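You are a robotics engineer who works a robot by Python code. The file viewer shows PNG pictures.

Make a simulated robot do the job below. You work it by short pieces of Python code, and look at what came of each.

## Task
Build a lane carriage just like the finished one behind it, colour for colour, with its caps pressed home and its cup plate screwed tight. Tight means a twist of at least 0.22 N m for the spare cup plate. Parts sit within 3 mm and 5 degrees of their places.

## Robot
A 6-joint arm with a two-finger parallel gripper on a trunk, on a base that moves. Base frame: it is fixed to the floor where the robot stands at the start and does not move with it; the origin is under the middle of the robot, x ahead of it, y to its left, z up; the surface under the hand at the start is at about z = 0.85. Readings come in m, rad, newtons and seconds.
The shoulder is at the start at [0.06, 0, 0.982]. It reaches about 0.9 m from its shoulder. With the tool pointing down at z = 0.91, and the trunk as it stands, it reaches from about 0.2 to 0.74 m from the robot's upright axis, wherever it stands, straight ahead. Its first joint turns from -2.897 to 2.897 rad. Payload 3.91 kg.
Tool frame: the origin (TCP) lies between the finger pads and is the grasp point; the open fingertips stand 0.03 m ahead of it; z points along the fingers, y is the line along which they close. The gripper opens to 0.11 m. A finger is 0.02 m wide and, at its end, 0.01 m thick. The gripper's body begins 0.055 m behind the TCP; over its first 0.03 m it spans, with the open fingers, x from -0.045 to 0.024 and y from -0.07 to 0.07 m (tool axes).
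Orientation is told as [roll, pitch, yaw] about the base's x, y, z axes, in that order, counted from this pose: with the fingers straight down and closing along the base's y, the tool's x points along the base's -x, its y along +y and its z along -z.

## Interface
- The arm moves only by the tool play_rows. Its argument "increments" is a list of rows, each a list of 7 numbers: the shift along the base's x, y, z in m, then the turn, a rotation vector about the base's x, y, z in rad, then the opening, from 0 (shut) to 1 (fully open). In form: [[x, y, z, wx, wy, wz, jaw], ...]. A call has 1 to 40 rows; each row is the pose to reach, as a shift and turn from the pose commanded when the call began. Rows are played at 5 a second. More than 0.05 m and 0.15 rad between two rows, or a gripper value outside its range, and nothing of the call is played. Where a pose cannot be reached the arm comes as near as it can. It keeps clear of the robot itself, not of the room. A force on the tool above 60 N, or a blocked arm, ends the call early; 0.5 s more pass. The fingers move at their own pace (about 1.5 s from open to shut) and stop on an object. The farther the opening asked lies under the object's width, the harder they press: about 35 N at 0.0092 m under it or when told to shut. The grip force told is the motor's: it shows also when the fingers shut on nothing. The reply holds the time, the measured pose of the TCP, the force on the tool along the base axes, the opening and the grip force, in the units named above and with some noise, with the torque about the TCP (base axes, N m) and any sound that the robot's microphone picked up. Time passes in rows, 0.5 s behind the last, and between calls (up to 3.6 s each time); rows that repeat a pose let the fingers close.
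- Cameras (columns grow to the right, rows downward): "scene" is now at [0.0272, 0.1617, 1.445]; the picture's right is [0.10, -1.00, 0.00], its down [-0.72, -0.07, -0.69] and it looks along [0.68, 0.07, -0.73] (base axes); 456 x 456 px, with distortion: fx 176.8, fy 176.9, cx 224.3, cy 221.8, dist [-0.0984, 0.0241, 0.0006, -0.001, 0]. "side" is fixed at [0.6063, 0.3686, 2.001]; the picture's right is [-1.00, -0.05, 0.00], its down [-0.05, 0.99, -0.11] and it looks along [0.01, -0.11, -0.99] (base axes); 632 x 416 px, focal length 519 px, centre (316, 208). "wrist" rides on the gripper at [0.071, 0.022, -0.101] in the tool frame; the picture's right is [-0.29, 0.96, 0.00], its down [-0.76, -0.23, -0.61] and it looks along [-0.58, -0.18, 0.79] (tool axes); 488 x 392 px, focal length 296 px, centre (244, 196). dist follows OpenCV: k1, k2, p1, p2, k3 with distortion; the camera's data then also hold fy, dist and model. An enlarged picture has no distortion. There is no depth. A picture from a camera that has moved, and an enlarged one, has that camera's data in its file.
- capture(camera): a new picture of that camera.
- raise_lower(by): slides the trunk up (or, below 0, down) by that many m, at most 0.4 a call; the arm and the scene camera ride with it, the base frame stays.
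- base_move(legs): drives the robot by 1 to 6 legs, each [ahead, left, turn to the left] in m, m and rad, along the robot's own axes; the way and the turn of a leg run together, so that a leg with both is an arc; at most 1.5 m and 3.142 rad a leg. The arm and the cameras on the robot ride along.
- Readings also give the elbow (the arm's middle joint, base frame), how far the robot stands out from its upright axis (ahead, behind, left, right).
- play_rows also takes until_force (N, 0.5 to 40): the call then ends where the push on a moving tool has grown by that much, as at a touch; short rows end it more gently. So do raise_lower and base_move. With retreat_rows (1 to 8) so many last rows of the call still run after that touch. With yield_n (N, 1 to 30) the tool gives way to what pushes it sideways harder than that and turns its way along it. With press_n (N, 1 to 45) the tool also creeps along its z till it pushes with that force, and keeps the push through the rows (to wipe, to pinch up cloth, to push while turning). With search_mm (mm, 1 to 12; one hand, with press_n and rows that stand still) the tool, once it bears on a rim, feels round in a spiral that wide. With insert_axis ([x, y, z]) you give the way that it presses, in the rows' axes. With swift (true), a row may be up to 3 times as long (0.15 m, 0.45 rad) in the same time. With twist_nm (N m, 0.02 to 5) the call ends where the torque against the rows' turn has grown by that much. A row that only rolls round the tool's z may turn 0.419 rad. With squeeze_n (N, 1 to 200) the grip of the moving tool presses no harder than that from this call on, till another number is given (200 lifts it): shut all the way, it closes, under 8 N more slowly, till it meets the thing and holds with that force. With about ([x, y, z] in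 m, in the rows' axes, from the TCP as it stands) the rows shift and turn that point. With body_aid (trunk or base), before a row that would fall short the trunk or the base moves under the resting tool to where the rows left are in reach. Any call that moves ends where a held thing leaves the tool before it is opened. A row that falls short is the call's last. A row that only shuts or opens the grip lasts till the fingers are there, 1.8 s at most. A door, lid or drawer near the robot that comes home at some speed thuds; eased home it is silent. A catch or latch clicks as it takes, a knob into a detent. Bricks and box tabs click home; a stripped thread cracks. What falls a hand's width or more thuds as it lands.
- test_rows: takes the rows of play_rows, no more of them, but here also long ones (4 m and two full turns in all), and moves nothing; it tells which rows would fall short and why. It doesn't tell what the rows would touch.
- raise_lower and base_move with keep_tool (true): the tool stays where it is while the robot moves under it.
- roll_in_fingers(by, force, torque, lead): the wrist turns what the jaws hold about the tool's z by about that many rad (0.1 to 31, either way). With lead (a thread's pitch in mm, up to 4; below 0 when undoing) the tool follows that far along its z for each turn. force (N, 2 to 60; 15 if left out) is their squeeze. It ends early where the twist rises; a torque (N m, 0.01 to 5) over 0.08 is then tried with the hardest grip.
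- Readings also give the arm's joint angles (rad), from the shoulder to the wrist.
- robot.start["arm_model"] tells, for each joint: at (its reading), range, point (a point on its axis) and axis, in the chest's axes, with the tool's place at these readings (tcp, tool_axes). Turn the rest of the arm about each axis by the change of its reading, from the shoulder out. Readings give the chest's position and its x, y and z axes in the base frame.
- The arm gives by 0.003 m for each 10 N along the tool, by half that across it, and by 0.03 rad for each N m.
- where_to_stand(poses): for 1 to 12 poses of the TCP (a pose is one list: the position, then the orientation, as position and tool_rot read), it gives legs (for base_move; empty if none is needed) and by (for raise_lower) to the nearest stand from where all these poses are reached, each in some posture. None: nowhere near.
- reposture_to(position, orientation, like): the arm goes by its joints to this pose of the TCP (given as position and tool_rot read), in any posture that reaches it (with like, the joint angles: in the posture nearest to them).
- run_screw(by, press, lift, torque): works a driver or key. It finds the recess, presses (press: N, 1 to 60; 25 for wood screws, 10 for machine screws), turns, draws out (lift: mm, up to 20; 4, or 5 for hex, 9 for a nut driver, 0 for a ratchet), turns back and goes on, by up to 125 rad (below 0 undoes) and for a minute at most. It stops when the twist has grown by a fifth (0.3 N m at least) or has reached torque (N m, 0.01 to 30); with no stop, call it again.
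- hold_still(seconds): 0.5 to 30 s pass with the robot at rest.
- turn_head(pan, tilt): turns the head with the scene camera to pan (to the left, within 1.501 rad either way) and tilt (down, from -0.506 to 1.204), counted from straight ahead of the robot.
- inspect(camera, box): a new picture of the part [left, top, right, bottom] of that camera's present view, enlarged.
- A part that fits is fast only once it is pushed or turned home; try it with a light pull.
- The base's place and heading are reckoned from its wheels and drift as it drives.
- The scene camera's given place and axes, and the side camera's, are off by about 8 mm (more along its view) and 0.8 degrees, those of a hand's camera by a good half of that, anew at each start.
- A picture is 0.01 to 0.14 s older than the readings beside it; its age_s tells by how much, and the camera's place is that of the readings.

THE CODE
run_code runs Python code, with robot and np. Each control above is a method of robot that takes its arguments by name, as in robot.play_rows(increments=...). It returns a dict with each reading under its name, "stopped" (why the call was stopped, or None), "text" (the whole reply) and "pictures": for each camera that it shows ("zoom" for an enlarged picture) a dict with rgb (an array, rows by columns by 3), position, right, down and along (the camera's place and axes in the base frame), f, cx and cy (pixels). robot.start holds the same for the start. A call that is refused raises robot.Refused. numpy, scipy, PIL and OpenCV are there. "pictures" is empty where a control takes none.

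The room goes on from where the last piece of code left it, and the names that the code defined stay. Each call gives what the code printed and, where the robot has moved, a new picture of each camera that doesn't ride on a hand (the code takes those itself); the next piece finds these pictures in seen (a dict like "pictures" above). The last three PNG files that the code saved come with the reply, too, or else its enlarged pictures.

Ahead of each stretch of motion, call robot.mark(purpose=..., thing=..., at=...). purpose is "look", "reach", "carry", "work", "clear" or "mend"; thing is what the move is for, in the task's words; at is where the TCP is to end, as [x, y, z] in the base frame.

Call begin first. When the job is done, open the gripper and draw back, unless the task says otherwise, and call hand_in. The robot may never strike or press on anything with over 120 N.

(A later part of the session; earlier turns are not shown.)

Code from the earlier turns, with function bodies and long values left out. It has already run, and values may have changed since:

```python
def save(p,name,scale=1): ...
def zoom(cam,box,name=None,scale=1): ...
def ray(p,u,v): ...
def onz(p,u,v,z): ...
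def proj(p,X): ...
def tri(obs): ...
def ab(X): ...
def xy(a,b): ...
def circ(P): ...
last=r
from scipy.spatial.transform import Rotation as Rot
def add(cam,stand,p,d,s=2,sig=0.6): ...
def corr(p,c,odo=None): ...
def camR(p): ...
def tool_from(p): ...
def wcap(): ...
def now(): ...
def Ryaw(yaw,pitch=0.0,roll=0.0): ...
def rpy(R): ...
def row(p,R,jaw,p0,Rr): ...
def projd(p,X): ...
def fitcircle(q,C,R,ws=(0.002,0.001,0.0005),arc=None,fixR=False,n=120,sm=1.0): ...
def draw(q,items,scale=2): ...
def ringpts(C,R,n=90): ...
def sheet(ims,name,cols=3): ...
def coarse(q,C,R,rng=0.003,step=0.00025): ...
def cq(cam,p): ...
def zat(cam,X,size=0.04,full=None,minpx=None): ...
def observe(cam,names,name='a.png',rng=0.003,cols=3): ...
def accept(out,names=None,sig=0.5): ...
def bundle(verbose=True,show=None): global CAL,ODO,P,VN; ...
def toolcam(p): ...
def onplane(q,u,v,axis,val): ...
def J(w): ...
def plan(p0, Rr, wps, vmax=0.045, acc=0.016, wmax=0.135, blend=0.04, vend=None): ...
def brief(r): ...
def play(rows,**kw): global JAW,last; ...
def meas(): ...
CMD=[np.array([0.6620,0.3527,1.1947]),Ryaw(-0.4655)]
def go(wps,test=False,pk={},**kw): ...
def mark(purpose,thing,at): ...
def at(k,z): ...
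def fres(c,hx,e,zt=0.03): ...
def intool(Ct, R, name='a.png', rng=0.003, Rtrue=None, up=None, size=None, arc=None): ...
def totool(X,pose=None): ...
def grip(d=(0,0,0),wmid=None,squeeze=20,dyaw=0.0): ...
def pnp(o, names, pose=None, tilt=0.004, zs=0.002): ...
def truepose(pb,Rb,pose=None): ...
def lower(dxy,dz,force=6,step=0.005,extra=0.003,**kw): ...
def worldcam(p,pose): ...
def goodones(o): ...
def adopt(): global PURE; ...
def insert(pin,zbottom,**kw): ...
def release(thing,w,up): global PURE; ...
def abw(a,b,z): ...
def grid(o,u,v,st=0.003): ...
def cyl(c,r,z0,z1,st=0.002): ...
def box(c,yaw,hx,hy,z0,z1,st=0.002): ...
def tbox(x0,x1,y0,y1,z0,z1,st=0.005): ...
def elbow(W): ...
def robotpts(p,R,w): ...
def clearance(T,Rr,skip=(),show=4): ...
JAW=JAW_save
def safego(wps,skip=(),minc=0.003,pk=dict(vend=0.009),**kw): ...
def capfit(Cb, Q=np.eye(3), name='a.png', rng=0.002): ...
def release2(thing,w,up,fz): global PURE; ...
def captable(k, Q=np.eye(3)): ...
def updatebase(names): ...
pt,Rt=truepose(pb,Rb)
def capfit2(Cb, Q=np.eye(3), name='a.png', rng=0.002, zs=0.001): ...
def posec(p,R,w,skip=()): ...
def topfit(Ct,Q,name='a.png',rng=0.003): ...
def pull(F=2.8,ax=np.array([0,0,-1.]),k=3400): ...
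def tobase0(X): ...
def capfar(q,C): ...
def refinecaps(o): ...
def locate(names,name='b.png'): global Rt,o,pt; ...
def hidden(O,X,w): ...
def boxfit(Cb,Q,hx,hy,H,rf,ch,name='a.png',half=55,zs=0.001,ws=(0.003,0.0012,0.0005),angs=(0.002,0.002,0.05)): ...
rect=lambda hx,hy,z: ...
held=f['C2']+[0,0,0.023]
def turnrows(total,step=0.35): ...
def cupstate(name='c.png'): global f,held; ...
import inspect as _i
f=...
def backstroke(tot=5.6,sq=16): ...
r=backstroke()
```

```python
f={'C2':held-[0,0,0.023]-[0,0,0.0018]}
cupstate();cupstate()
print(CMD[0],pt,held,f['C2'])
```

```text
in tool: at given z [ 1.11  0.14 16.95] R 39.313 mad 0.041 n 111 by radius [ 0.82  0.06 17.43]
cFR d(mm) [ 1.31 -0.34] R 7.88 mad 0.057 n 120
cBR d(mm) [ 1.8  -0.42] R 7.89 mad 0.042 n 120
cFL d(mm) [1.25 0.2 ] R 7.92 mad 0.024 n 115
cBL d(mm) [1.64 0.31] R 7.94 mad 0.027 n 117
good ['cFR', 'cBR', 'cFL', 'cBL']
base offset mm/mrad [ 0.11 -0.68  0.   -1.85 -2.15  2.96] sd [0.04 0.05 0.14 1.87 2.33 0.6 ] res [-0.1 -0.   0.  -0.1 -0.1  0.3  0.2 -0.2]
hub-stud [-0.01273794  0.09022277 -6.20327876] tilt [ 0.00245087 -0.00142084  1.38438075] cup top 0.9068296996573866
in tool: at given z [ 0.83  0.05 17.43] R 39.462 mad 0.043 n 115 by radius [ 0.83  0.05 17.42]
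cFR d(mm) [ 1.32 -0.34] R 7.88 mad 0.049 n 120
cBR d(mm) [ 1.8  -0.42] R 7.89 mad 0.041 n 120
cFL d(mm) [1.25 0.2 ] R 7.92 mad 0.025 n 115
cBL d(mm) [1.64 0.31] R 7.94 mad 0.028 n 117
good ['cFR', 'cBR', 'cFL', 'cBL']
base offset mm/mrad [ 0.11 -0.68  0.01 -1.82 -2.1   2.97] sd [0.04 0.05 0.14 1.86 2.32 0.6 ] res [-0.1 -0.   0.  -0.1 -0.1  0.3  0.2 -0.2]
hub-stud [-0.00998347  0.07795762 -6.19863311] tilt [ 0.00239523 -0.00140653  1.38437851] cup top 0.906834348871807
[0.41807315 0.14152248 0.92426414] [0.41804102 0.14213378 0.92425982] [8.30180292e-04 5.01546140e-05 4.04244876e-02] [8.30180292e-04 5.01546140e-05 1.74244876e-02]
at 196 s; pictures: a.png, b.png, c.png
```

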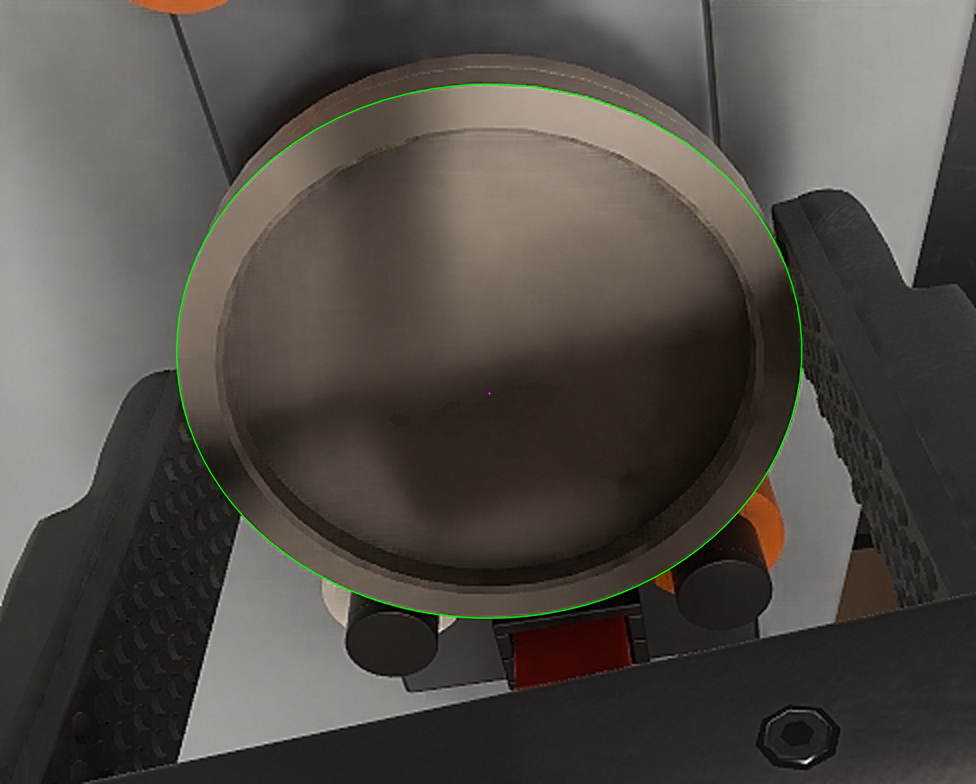

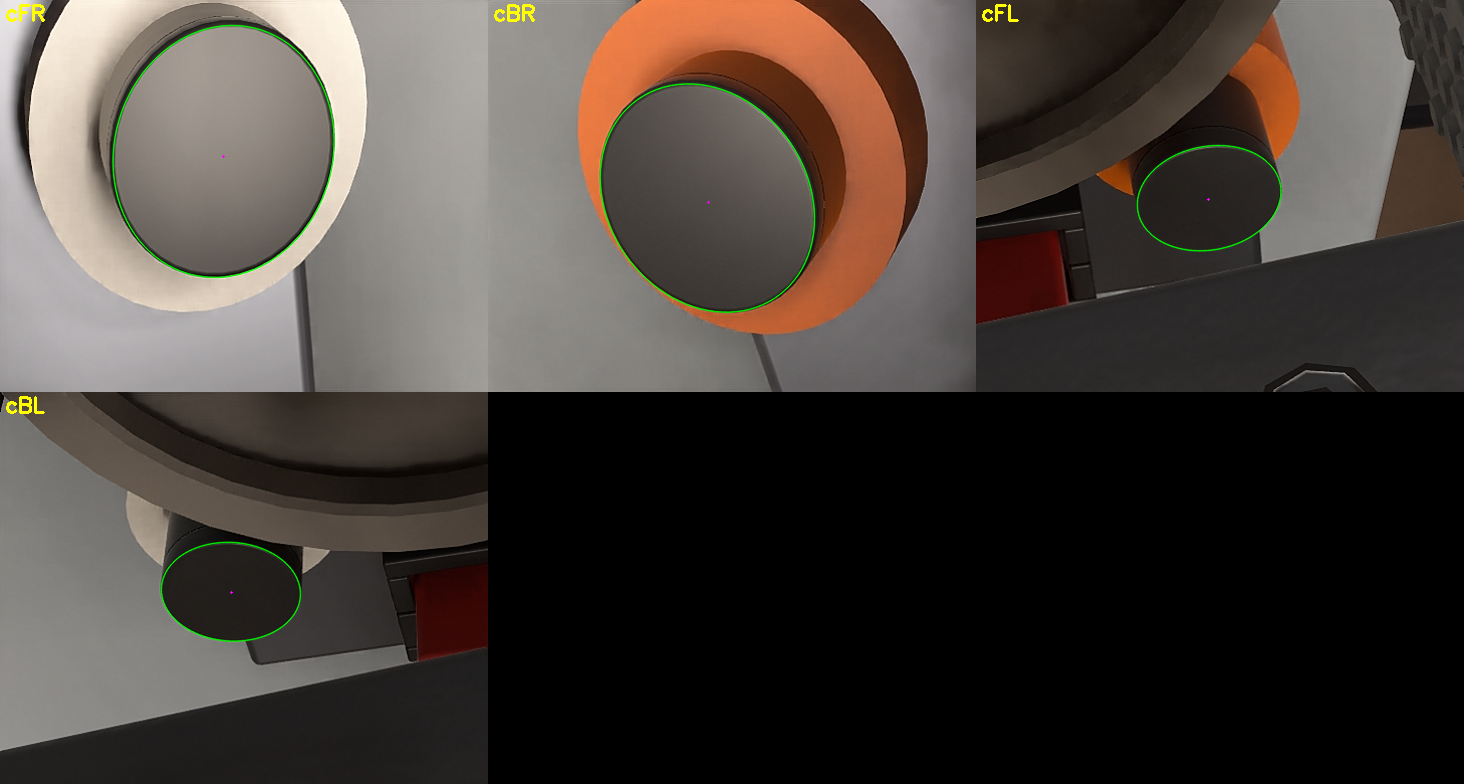

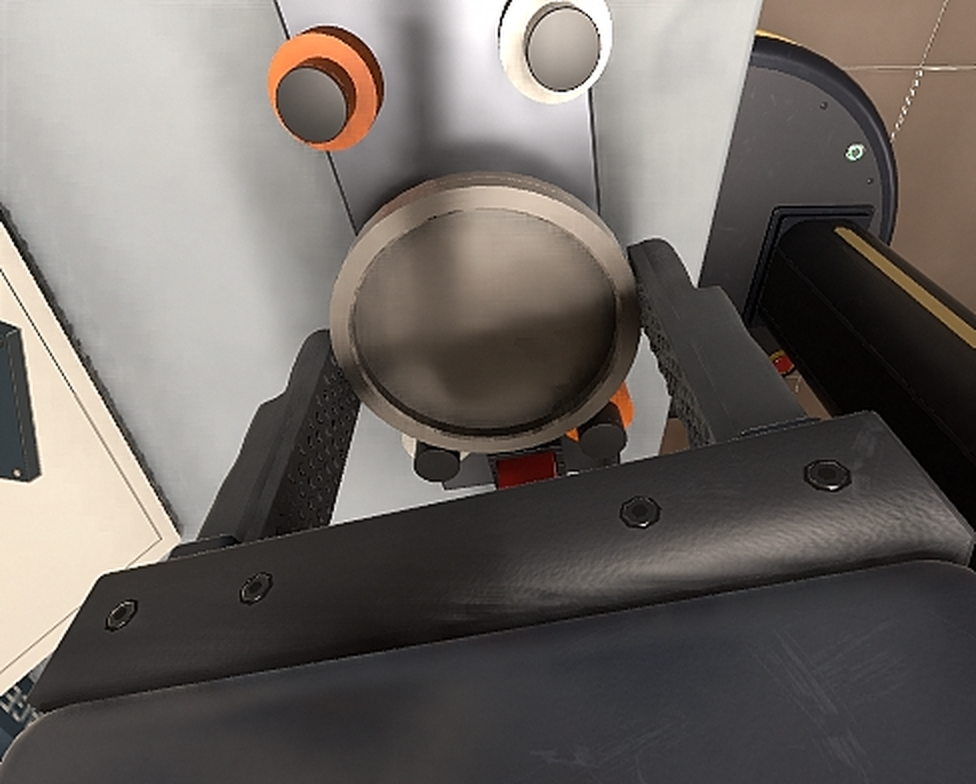

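```python
def stroke(tot=5.6,step=0.35,tw=0.15,pn=4):
    ab_=CMD[1]@(held*[1,1,0])
    mark('work','cup plate',CMD[0]-[0,0,0.0011])
    rows=[[0,0,0,0,0,-x,0] for x in turnrows(tot,step)]
    y0=last['joint angles'][-1] if 'joint angles' in last else None
    r=play(rows,press_n=pn,twist_nm=tw,about=[float(v) for v in ab_])
    c=CMD[0]+ab_;p,R=meas();Rn=Ryaw(rpy(R)[2]);CMD[0]=c-Rn@CMD[1].T@ab_;CMD[1]=Rn
    return r
r=stroke();print(r['stopped'])
cupstate()
```

```text
time_s: 200.3 | position: [0.4186, 0.1408, 0.9237] | tool_rot: [0.003, -0.006, 2.07] | wrist_force: [-3.5, 2.9, 3.7] | moment: [-0.02, 0.03, 0.05] | width: 0.0778 | gripper_force: 17.4 | joint angles: [0.929, 0.679, 0.0, 1.815, -0.003, 0.651, 2.822] | joints allow a turn about the tool's z of: [0.175, -5.76] | trunk travel left (down, up): [-0.552, 0.038]
None
in tool: at given z [ 0.82  0.06 17.42] R 39.473 mad 0.042 n 108 by radius [ 0.85  0.06 17.38]
cFR d(mm) [ 1.39 -0.36] R 7.84 mad 0.038 n 119
cBR d(mm) [ 1.58 -0.48] R 7.99 mad 0.007 n 100
cFL d(mm) [ 1.57 -0.27] R 7.88 mad 0.027 n 117
cBL d(mm) [-2.56 -0.94] R 7.77 mad 0.174 n 88
good ['cFR', 'cBR', 'cFL']
base offset mm/mrad [ 0.17 -0.65  0.17  0.72 -0.38  0.03] sd [0.06 0.06 0.2  2.11 3.74 0.74] res [ 0.   0.1 -0.1 -0.1  0.1 -0. ]
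hub-stud [-0.06206612  0.02165874 -7.13785295] tilt [6.77642419e-04 4.48800003e-04 2.06965713e+00] cup top 0.9058952101620166
at 200 s; pictures: scene, side, a.png, b.png, c.png
```

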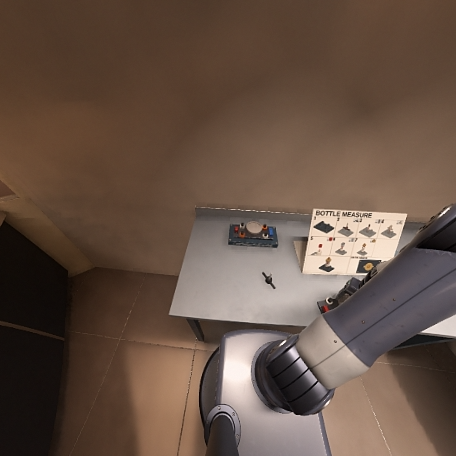

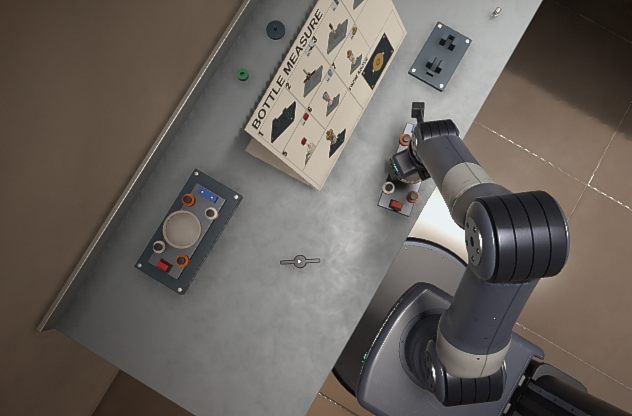

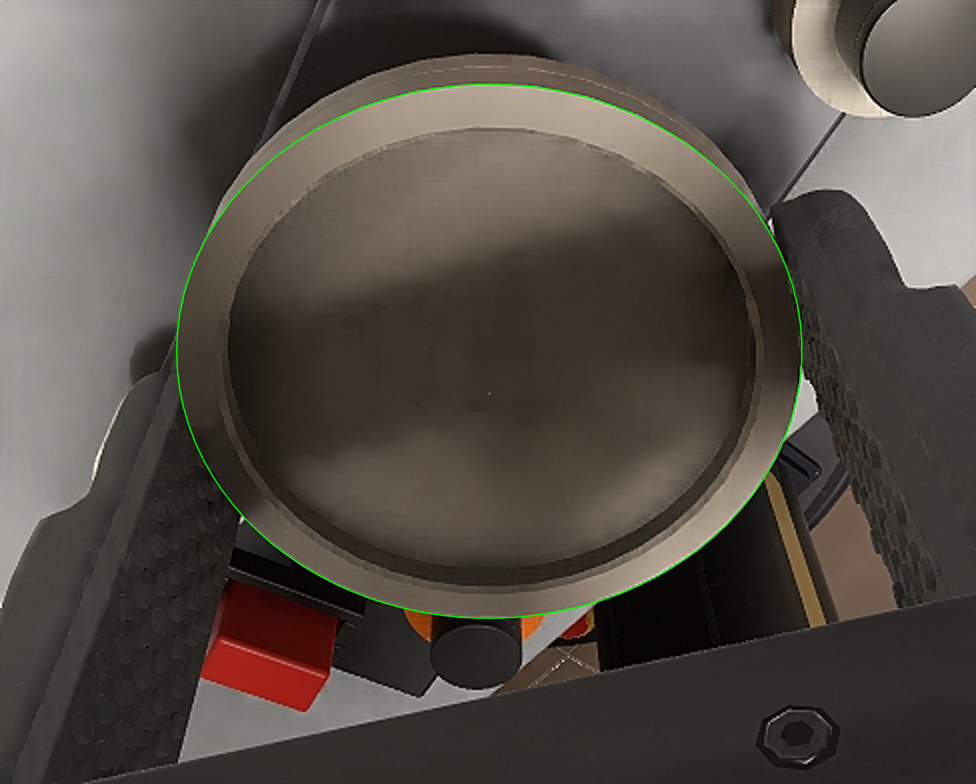

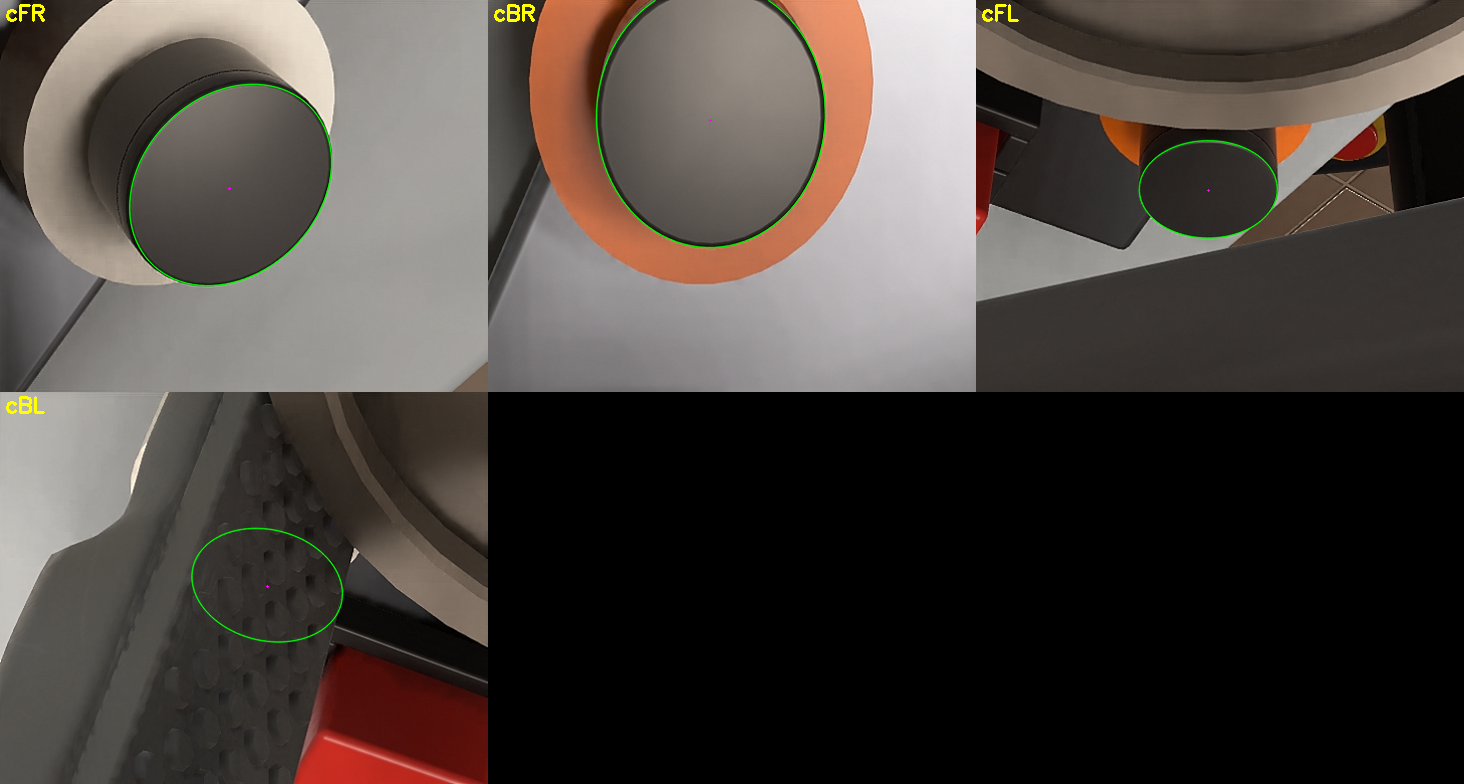

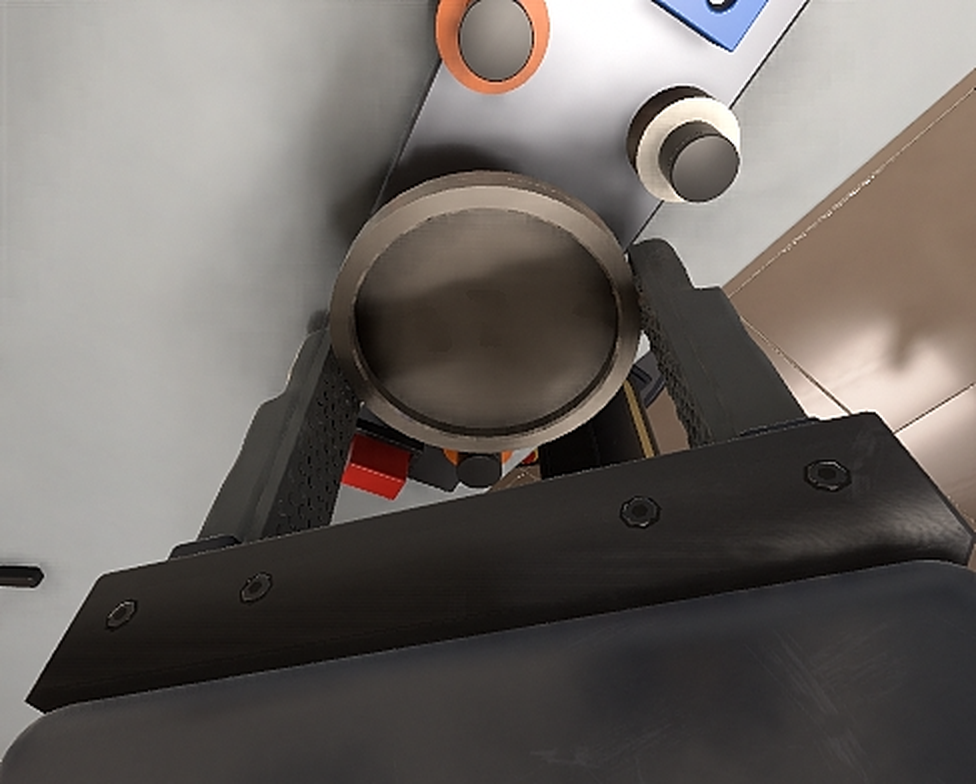

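```python
def backstroke(tot=5.6,sq=16,up=0.002):
    ab_=CMD[1]@(held*[1,1,0])
    mark('work','cup plate',CMD[0]+[0,0,up-0.001])
    a=[0.15,0.45]
    n=int(np.ceil((tot-0.45-0.45)/0.41))
    a+=list(np.linspace(0.45,tot-0.45,n+1)[1:])+[tot-0.15,tot]
    a[0]=0.14
    rows=[[0,0,0,0,0,0,J(0.087)]]+[[0,0,up,0,0,x,J(0.087)] for x in a]
    t=robot.test_rows(increments=[[float(v) for v in r] for r in rows])['text'];print(t)
    assert 'every row is in reach' in t
    rows.append([0,0,up,0,0,tot,0])
    r=play(rows,about=[float(v) for v in ab_],squeeze_n=sq)
    c=CMD[0]+ab_;Rz=Rot.from_rotvec([0,0,tot]).as_matrix();CMD[0]=c-Rz@ab_;CMD[1]=Rz@CMD[1]
    return r
r=backstroke()
f['C2']=f['C2']+[0,0,0.001]
cupstate();print(pt)
```

```text
every row is in reach
time_s: 205.6 | position: [0.4191, 0.1405, 0.9235] | tool_rot: [0.0, 0.003, 1.384] | wrist_force: [-1.5, -0.9, 0.2] | moment: [0.03, -0.05, -0.05] | width: 0.0782 | gripper_force: 13.7 | joint angles: [0.929, 0.677, 0.0, 1.82, -0.002, 0.641, -2.777] | joints allow a turn about the tool's z of: [5.76, -0.175] | trunk travel left (down, up): [-0.552, 0.038]
in tool: at given z [-0.42 -0.13 18.38] R 39.909 mad 0.055 n 112 by radius [ 0.49  0.14 16.93]
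cFR d(mm) [ 1.95 -0.21] R 8.03 mad 0.016 n 120
cBR d(mm) [ 2.46 -0.09] R 7.90 mad 0.043 n 120
cFL d(mm) [1.75 0.62] R 7.92 mad 0.024 n 115
cBL d(mm) [2.19 0.75] R 7.94 mad 0.028 n 118
good ['cFR', 'cBR', 'cFL', 'cBL']
base offset mm/mrad [ 0.18 -0.15  0.75  3.48 -1.4   2.94] sd [0.04 0.05 0.15 1.95 2.22 0.62] res [ 0.2 -0.1 -0.2  0.2 -0.1  0.1  0.1 -0.2]
hub-stud [-0.08788791 -0.12297502 -7.12296702] tilt [7.28676340e-04 3.68303357e-03 1.38135461e+00] cup top 0.9059099415880175
[0.4179589  0.14179171 0.92284086]
at 206 s; pictures: scene, side, a.png, b.png, c.png
```

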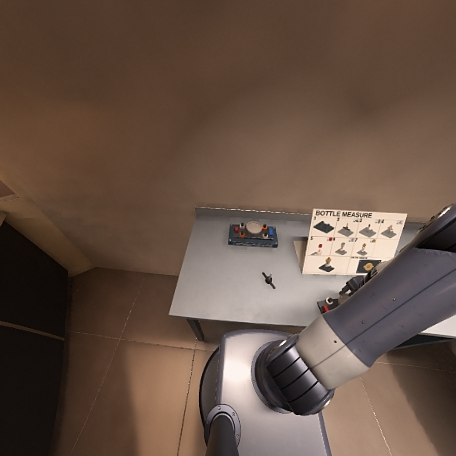

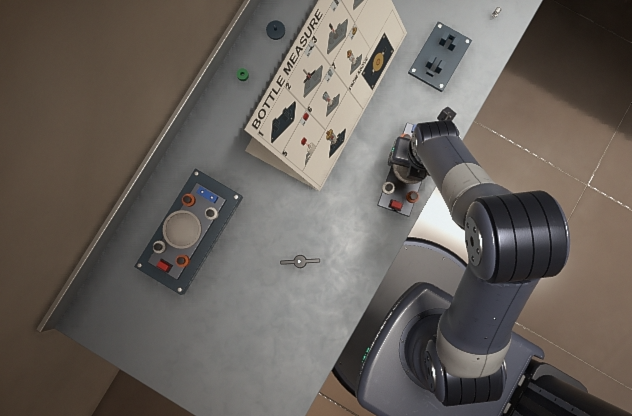

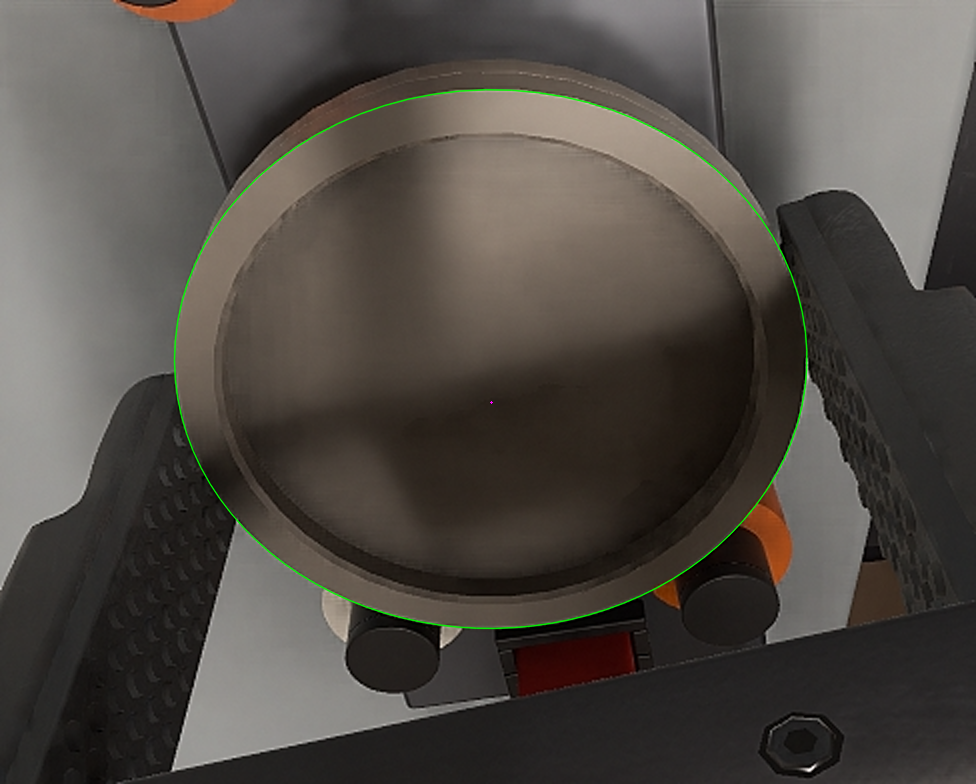

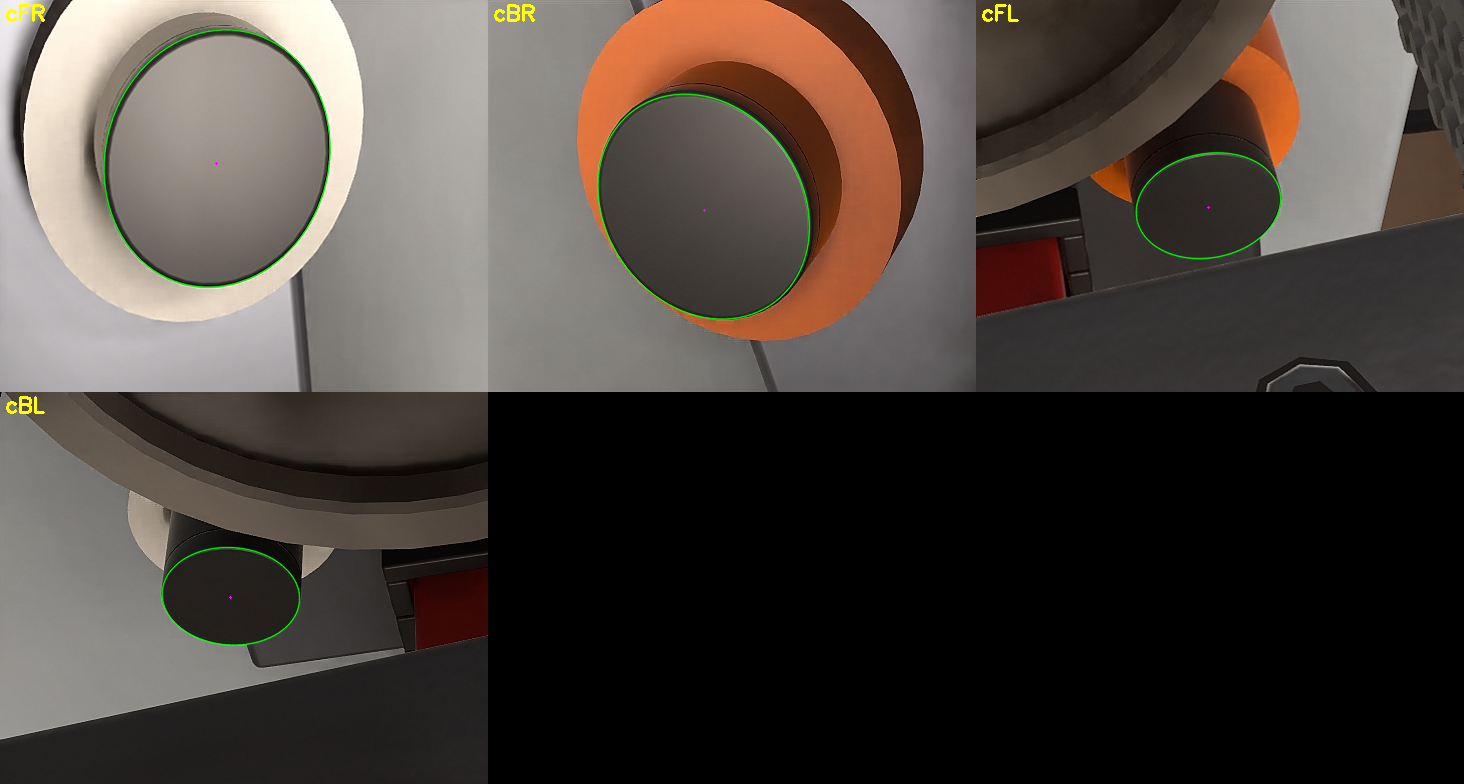

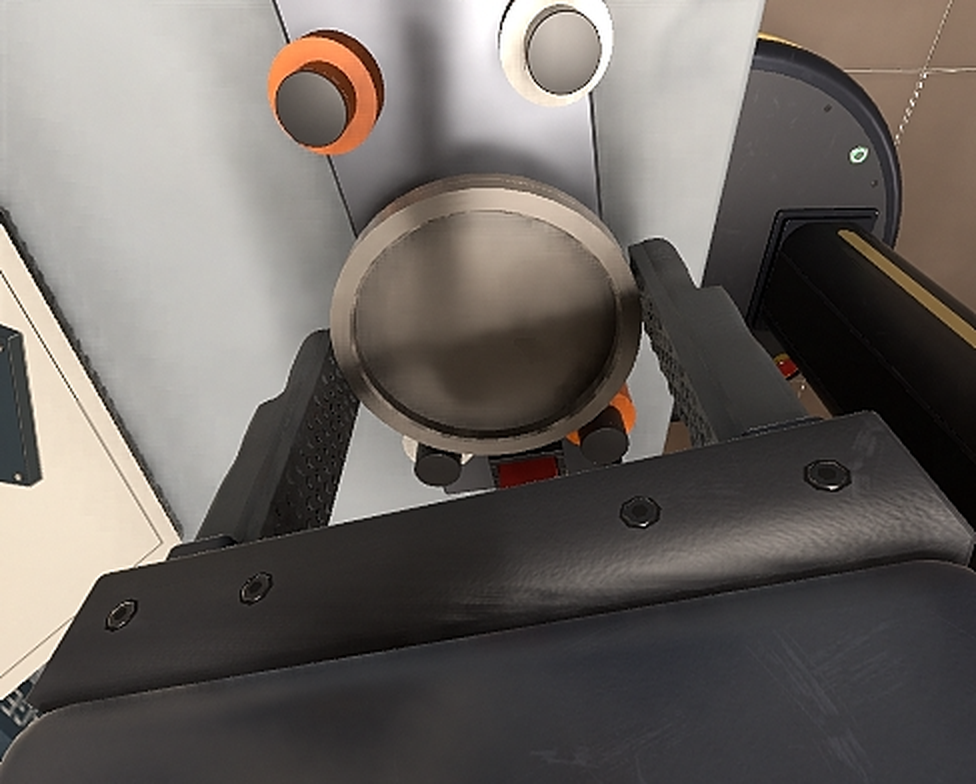

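```python
r=stroke(step=0.28);print(r['stopped'])
cupstate();print(pt)
```

```text
time_s: 210.3 | position: [0.4197, 0.1397, 0.9215] | tool_rot: [0.0, 0.002, 2.066] | wrist_force: [-0.9, -1.0, 4.5] | moment: [0.01, -0.07, 0.05] | width: 0.0782 | gripper_force: 16.7 | joint angles: [0.93, 0.679, 0.0, 1.819, 0.003, 0.639, 2.819] | joints allow a turn about the tool's z of: [0.175, -5.76] | trunk travel left (down, up): [-0.552, 0.038]
None
in tool: at given z [ 0.47  0.14 16.93] R 39.493 mad 0.061 n 110 by radius [ 0.54  0.16 16.83]
cFR d(mm) [1.26 0.75] R 7.88 mad 0.039 n 120
cBR d(mm) [1.74 0.55] R 8.03 mad 0.010 n 106
cFL d(mm) [1.54 1.53] R 7.93 mad 0.035 n 110
cBL d(mm) [-1.65 -0.91] R 7.79 mad 0.166 n 98
good ['cFR', 'cBR', 'cFL']
base offset mm/mrad [ 0.12 -0.12  0.4   2.76 -0.59  1.16] sd [0.06 0.07 0.21 2.3  3.81 0.81] res [ 0.2  0.1 -0.2  0.  -0.  -0.2]
hub-stud [-0.01627069 -0.2008623  -8.21794508] tilt [1.82879460e-03 2.15252086e-03 2.06396254e+00] cup top 0.9048150338849507
[0.41765612 0.14177851 0.92163855]
at 210 s; pictures: scene, side, a.png, b.png, c.png
```

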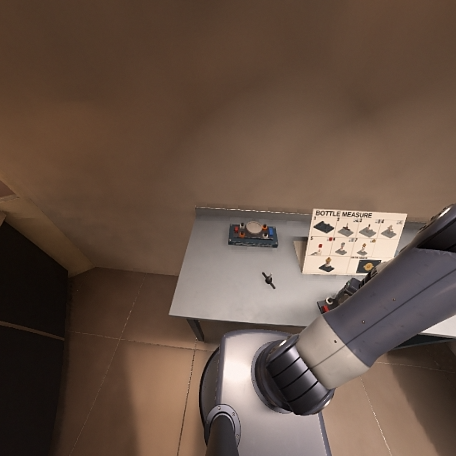

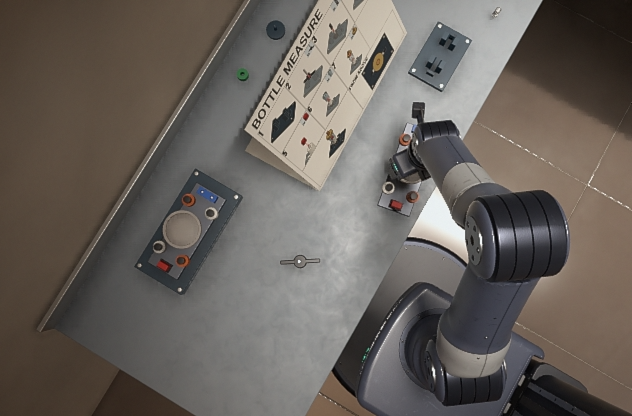

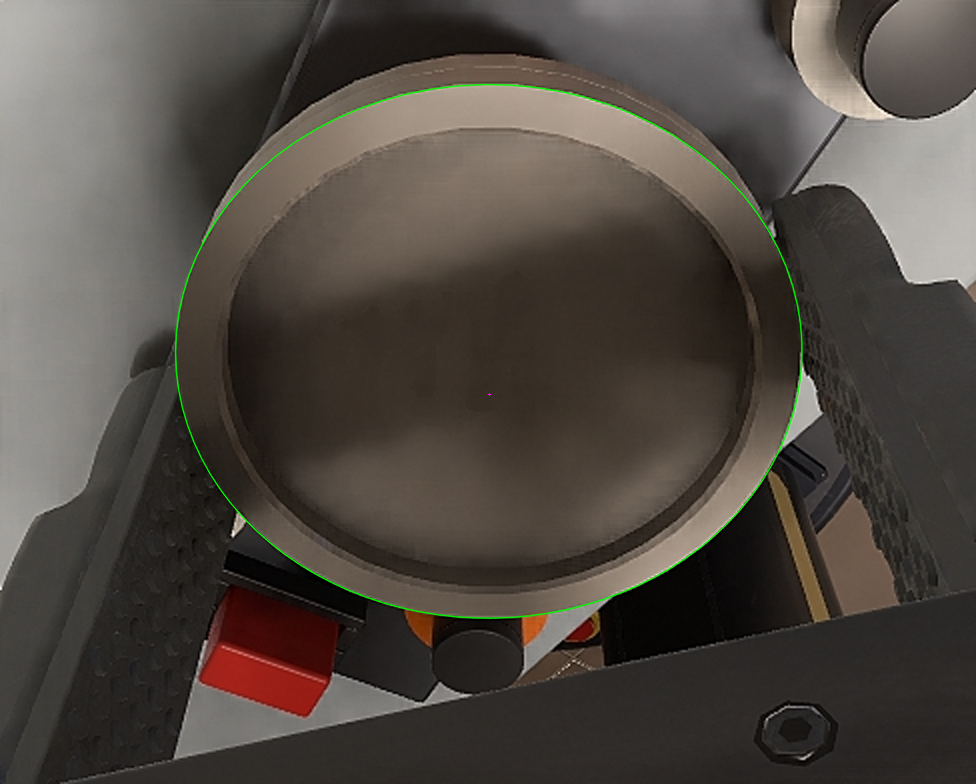

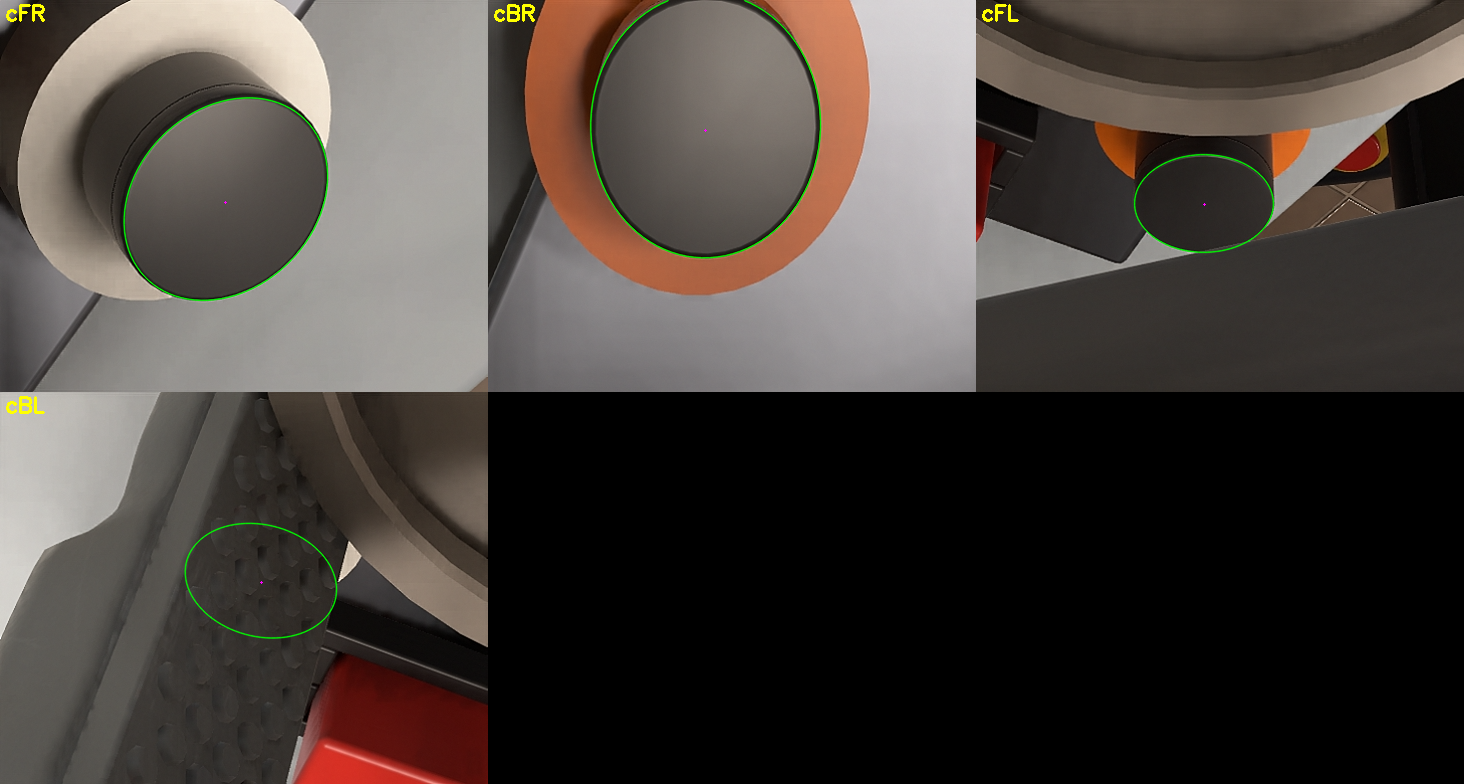

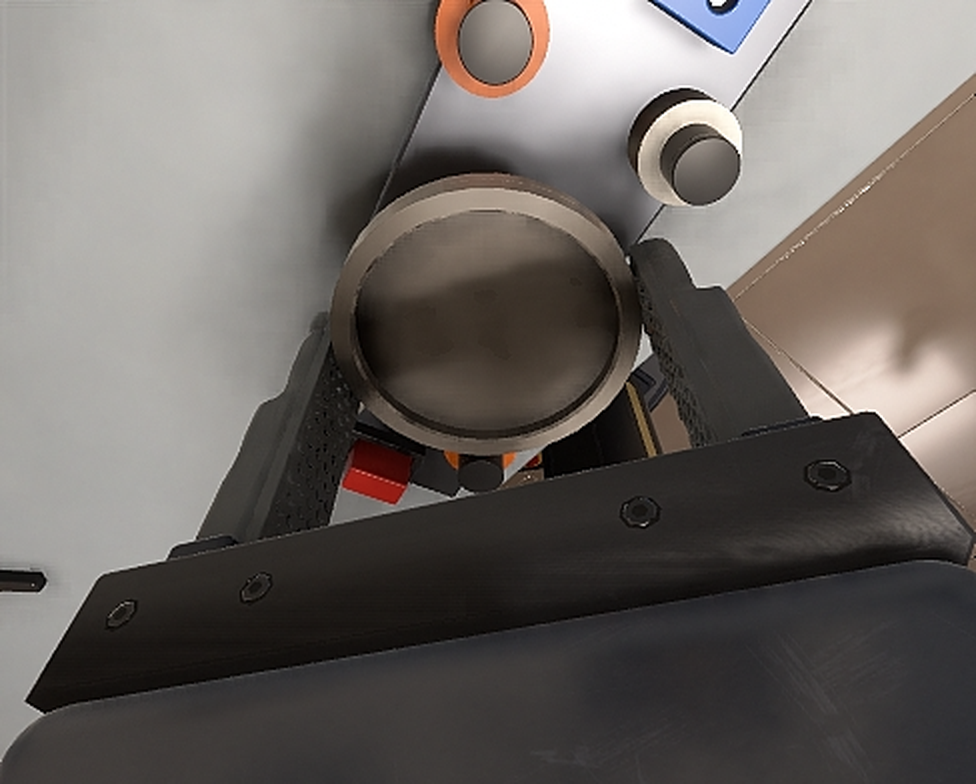

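```python
r=backstroke(up=0.0035)
f['C2']=f['C2']+[0,0,0.001]
cupstate();print(pt)
if not r['stopped'] and 0.076<r['width']<0.080:
    r=stroke(step=0.2,pn=6);print(r['stopped'])
    cupstate();print(pt)
```

```text
every row is in reach
time_s: 215.5 | position: [0.4195, 0.1385, 0.9245] | tool_rot: [0.003, 0.003, 1.384] | wrist_force: [-2.7, -0.9, 0.3] | moment: [0.03, -0.02, 0.01] | width: 0.0779 | gripper_force: 13.3 | joint angles: [0.927, 0.674, 0.0, 1.817, -0.007, 0.649, -2.77] | joints allow a turn about the tool's z of: [5.76, -0.175] | trunk travel left (down, up): [-0.552, 0.038]
in tool: at given z [ 1.26  0.41 17.83] R 38.924 mad 0.067 n 110 by radius [ 0.18  0.09 19.59]
cFR d(mm) [1.8  1.15] R 7.89 mad 0.053 n 120
cBR d(mm) [2.31 1.18] R 7.88 mad 0.039 n 120
cFL d(mm) [1.5  1.85] R 7.92 mad 0.027 n 115
cBL d(mm) [1.94 2.02] R 7.94 mad 0.023 n 118
good ['cFR', 'cBR', 'cFL', 'cBL']
base offset mm/mrad [ 0.35  0.15  0.42  2.6  -4.25  3.75] sd [0.04 0.06 0.15 1.94 2.55 0.62] res [ 0.2 -0.  -0.3  0.1 -0.1  0.2  0.2 -0.4]
hub-stud [-0.13091842 -0.14041542 -8.18643314] tilt [0.00369168 0.00334536 1.38100687] cup top 0.9048463521392078
[0.41793882 0.14145277 0.92443332]
time_s: 221.7 | position: [0.4201, 0.1406, 0.9233] | tool_rot: [0.001, 0.005, 2.068] | wrist_force: [-1.2, 0.1, 5.6] | moment: [-0.02, 0.0, 0.05] | width: 0.0778 | gripper_force: 13.1 | joint angles: [0.929, 0.677, 0.0, 1.817, 0.0, 0.644, 2.822] | joints allow a turn about the tool's z of: [0.175, -5.76] | trunk travel left (down, up): [-0.552, 0.038]
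None
in tool: at given z [ 0.14  0.03 19.59] R 39.504 mad 0.055 n 109 by radius [ 0.22  0.05 19.44]
cFR d(mm) [0.49 0.11] R 7.84 mad 0.039 n 119
cBR d(mm) [0.65 0.23] R 7.85 mad 0.049 n 119
cFL d(mm) [0.56 0.35] R 7.89 mad 0.024 n 117
cBL d(mm) [-3.18 -2.83] R 7.74 mad 0.182 n 94
good ['cFR', 'cBR', 'cFL']
base offset mm/mrad [ 0.29  0.17  0.16  4.21 -0.97  1.49] sd [0.06 0.07 0.22 2.39 3.93 0.77] res [ 0.2  0.2 -0.2 -0.   0.  -0.2]
hub-stud [-8.62058676e-04 -1.91761199e-01 -9.22812056e+00] tilt [0.0028612  0.00324233 2.06622911] cup top 0.9038047351020199
[0.41774229 0.14153236 0.9232464 ]
at 222 s; pictures: scene, side, a.png, b.png, c.png
```

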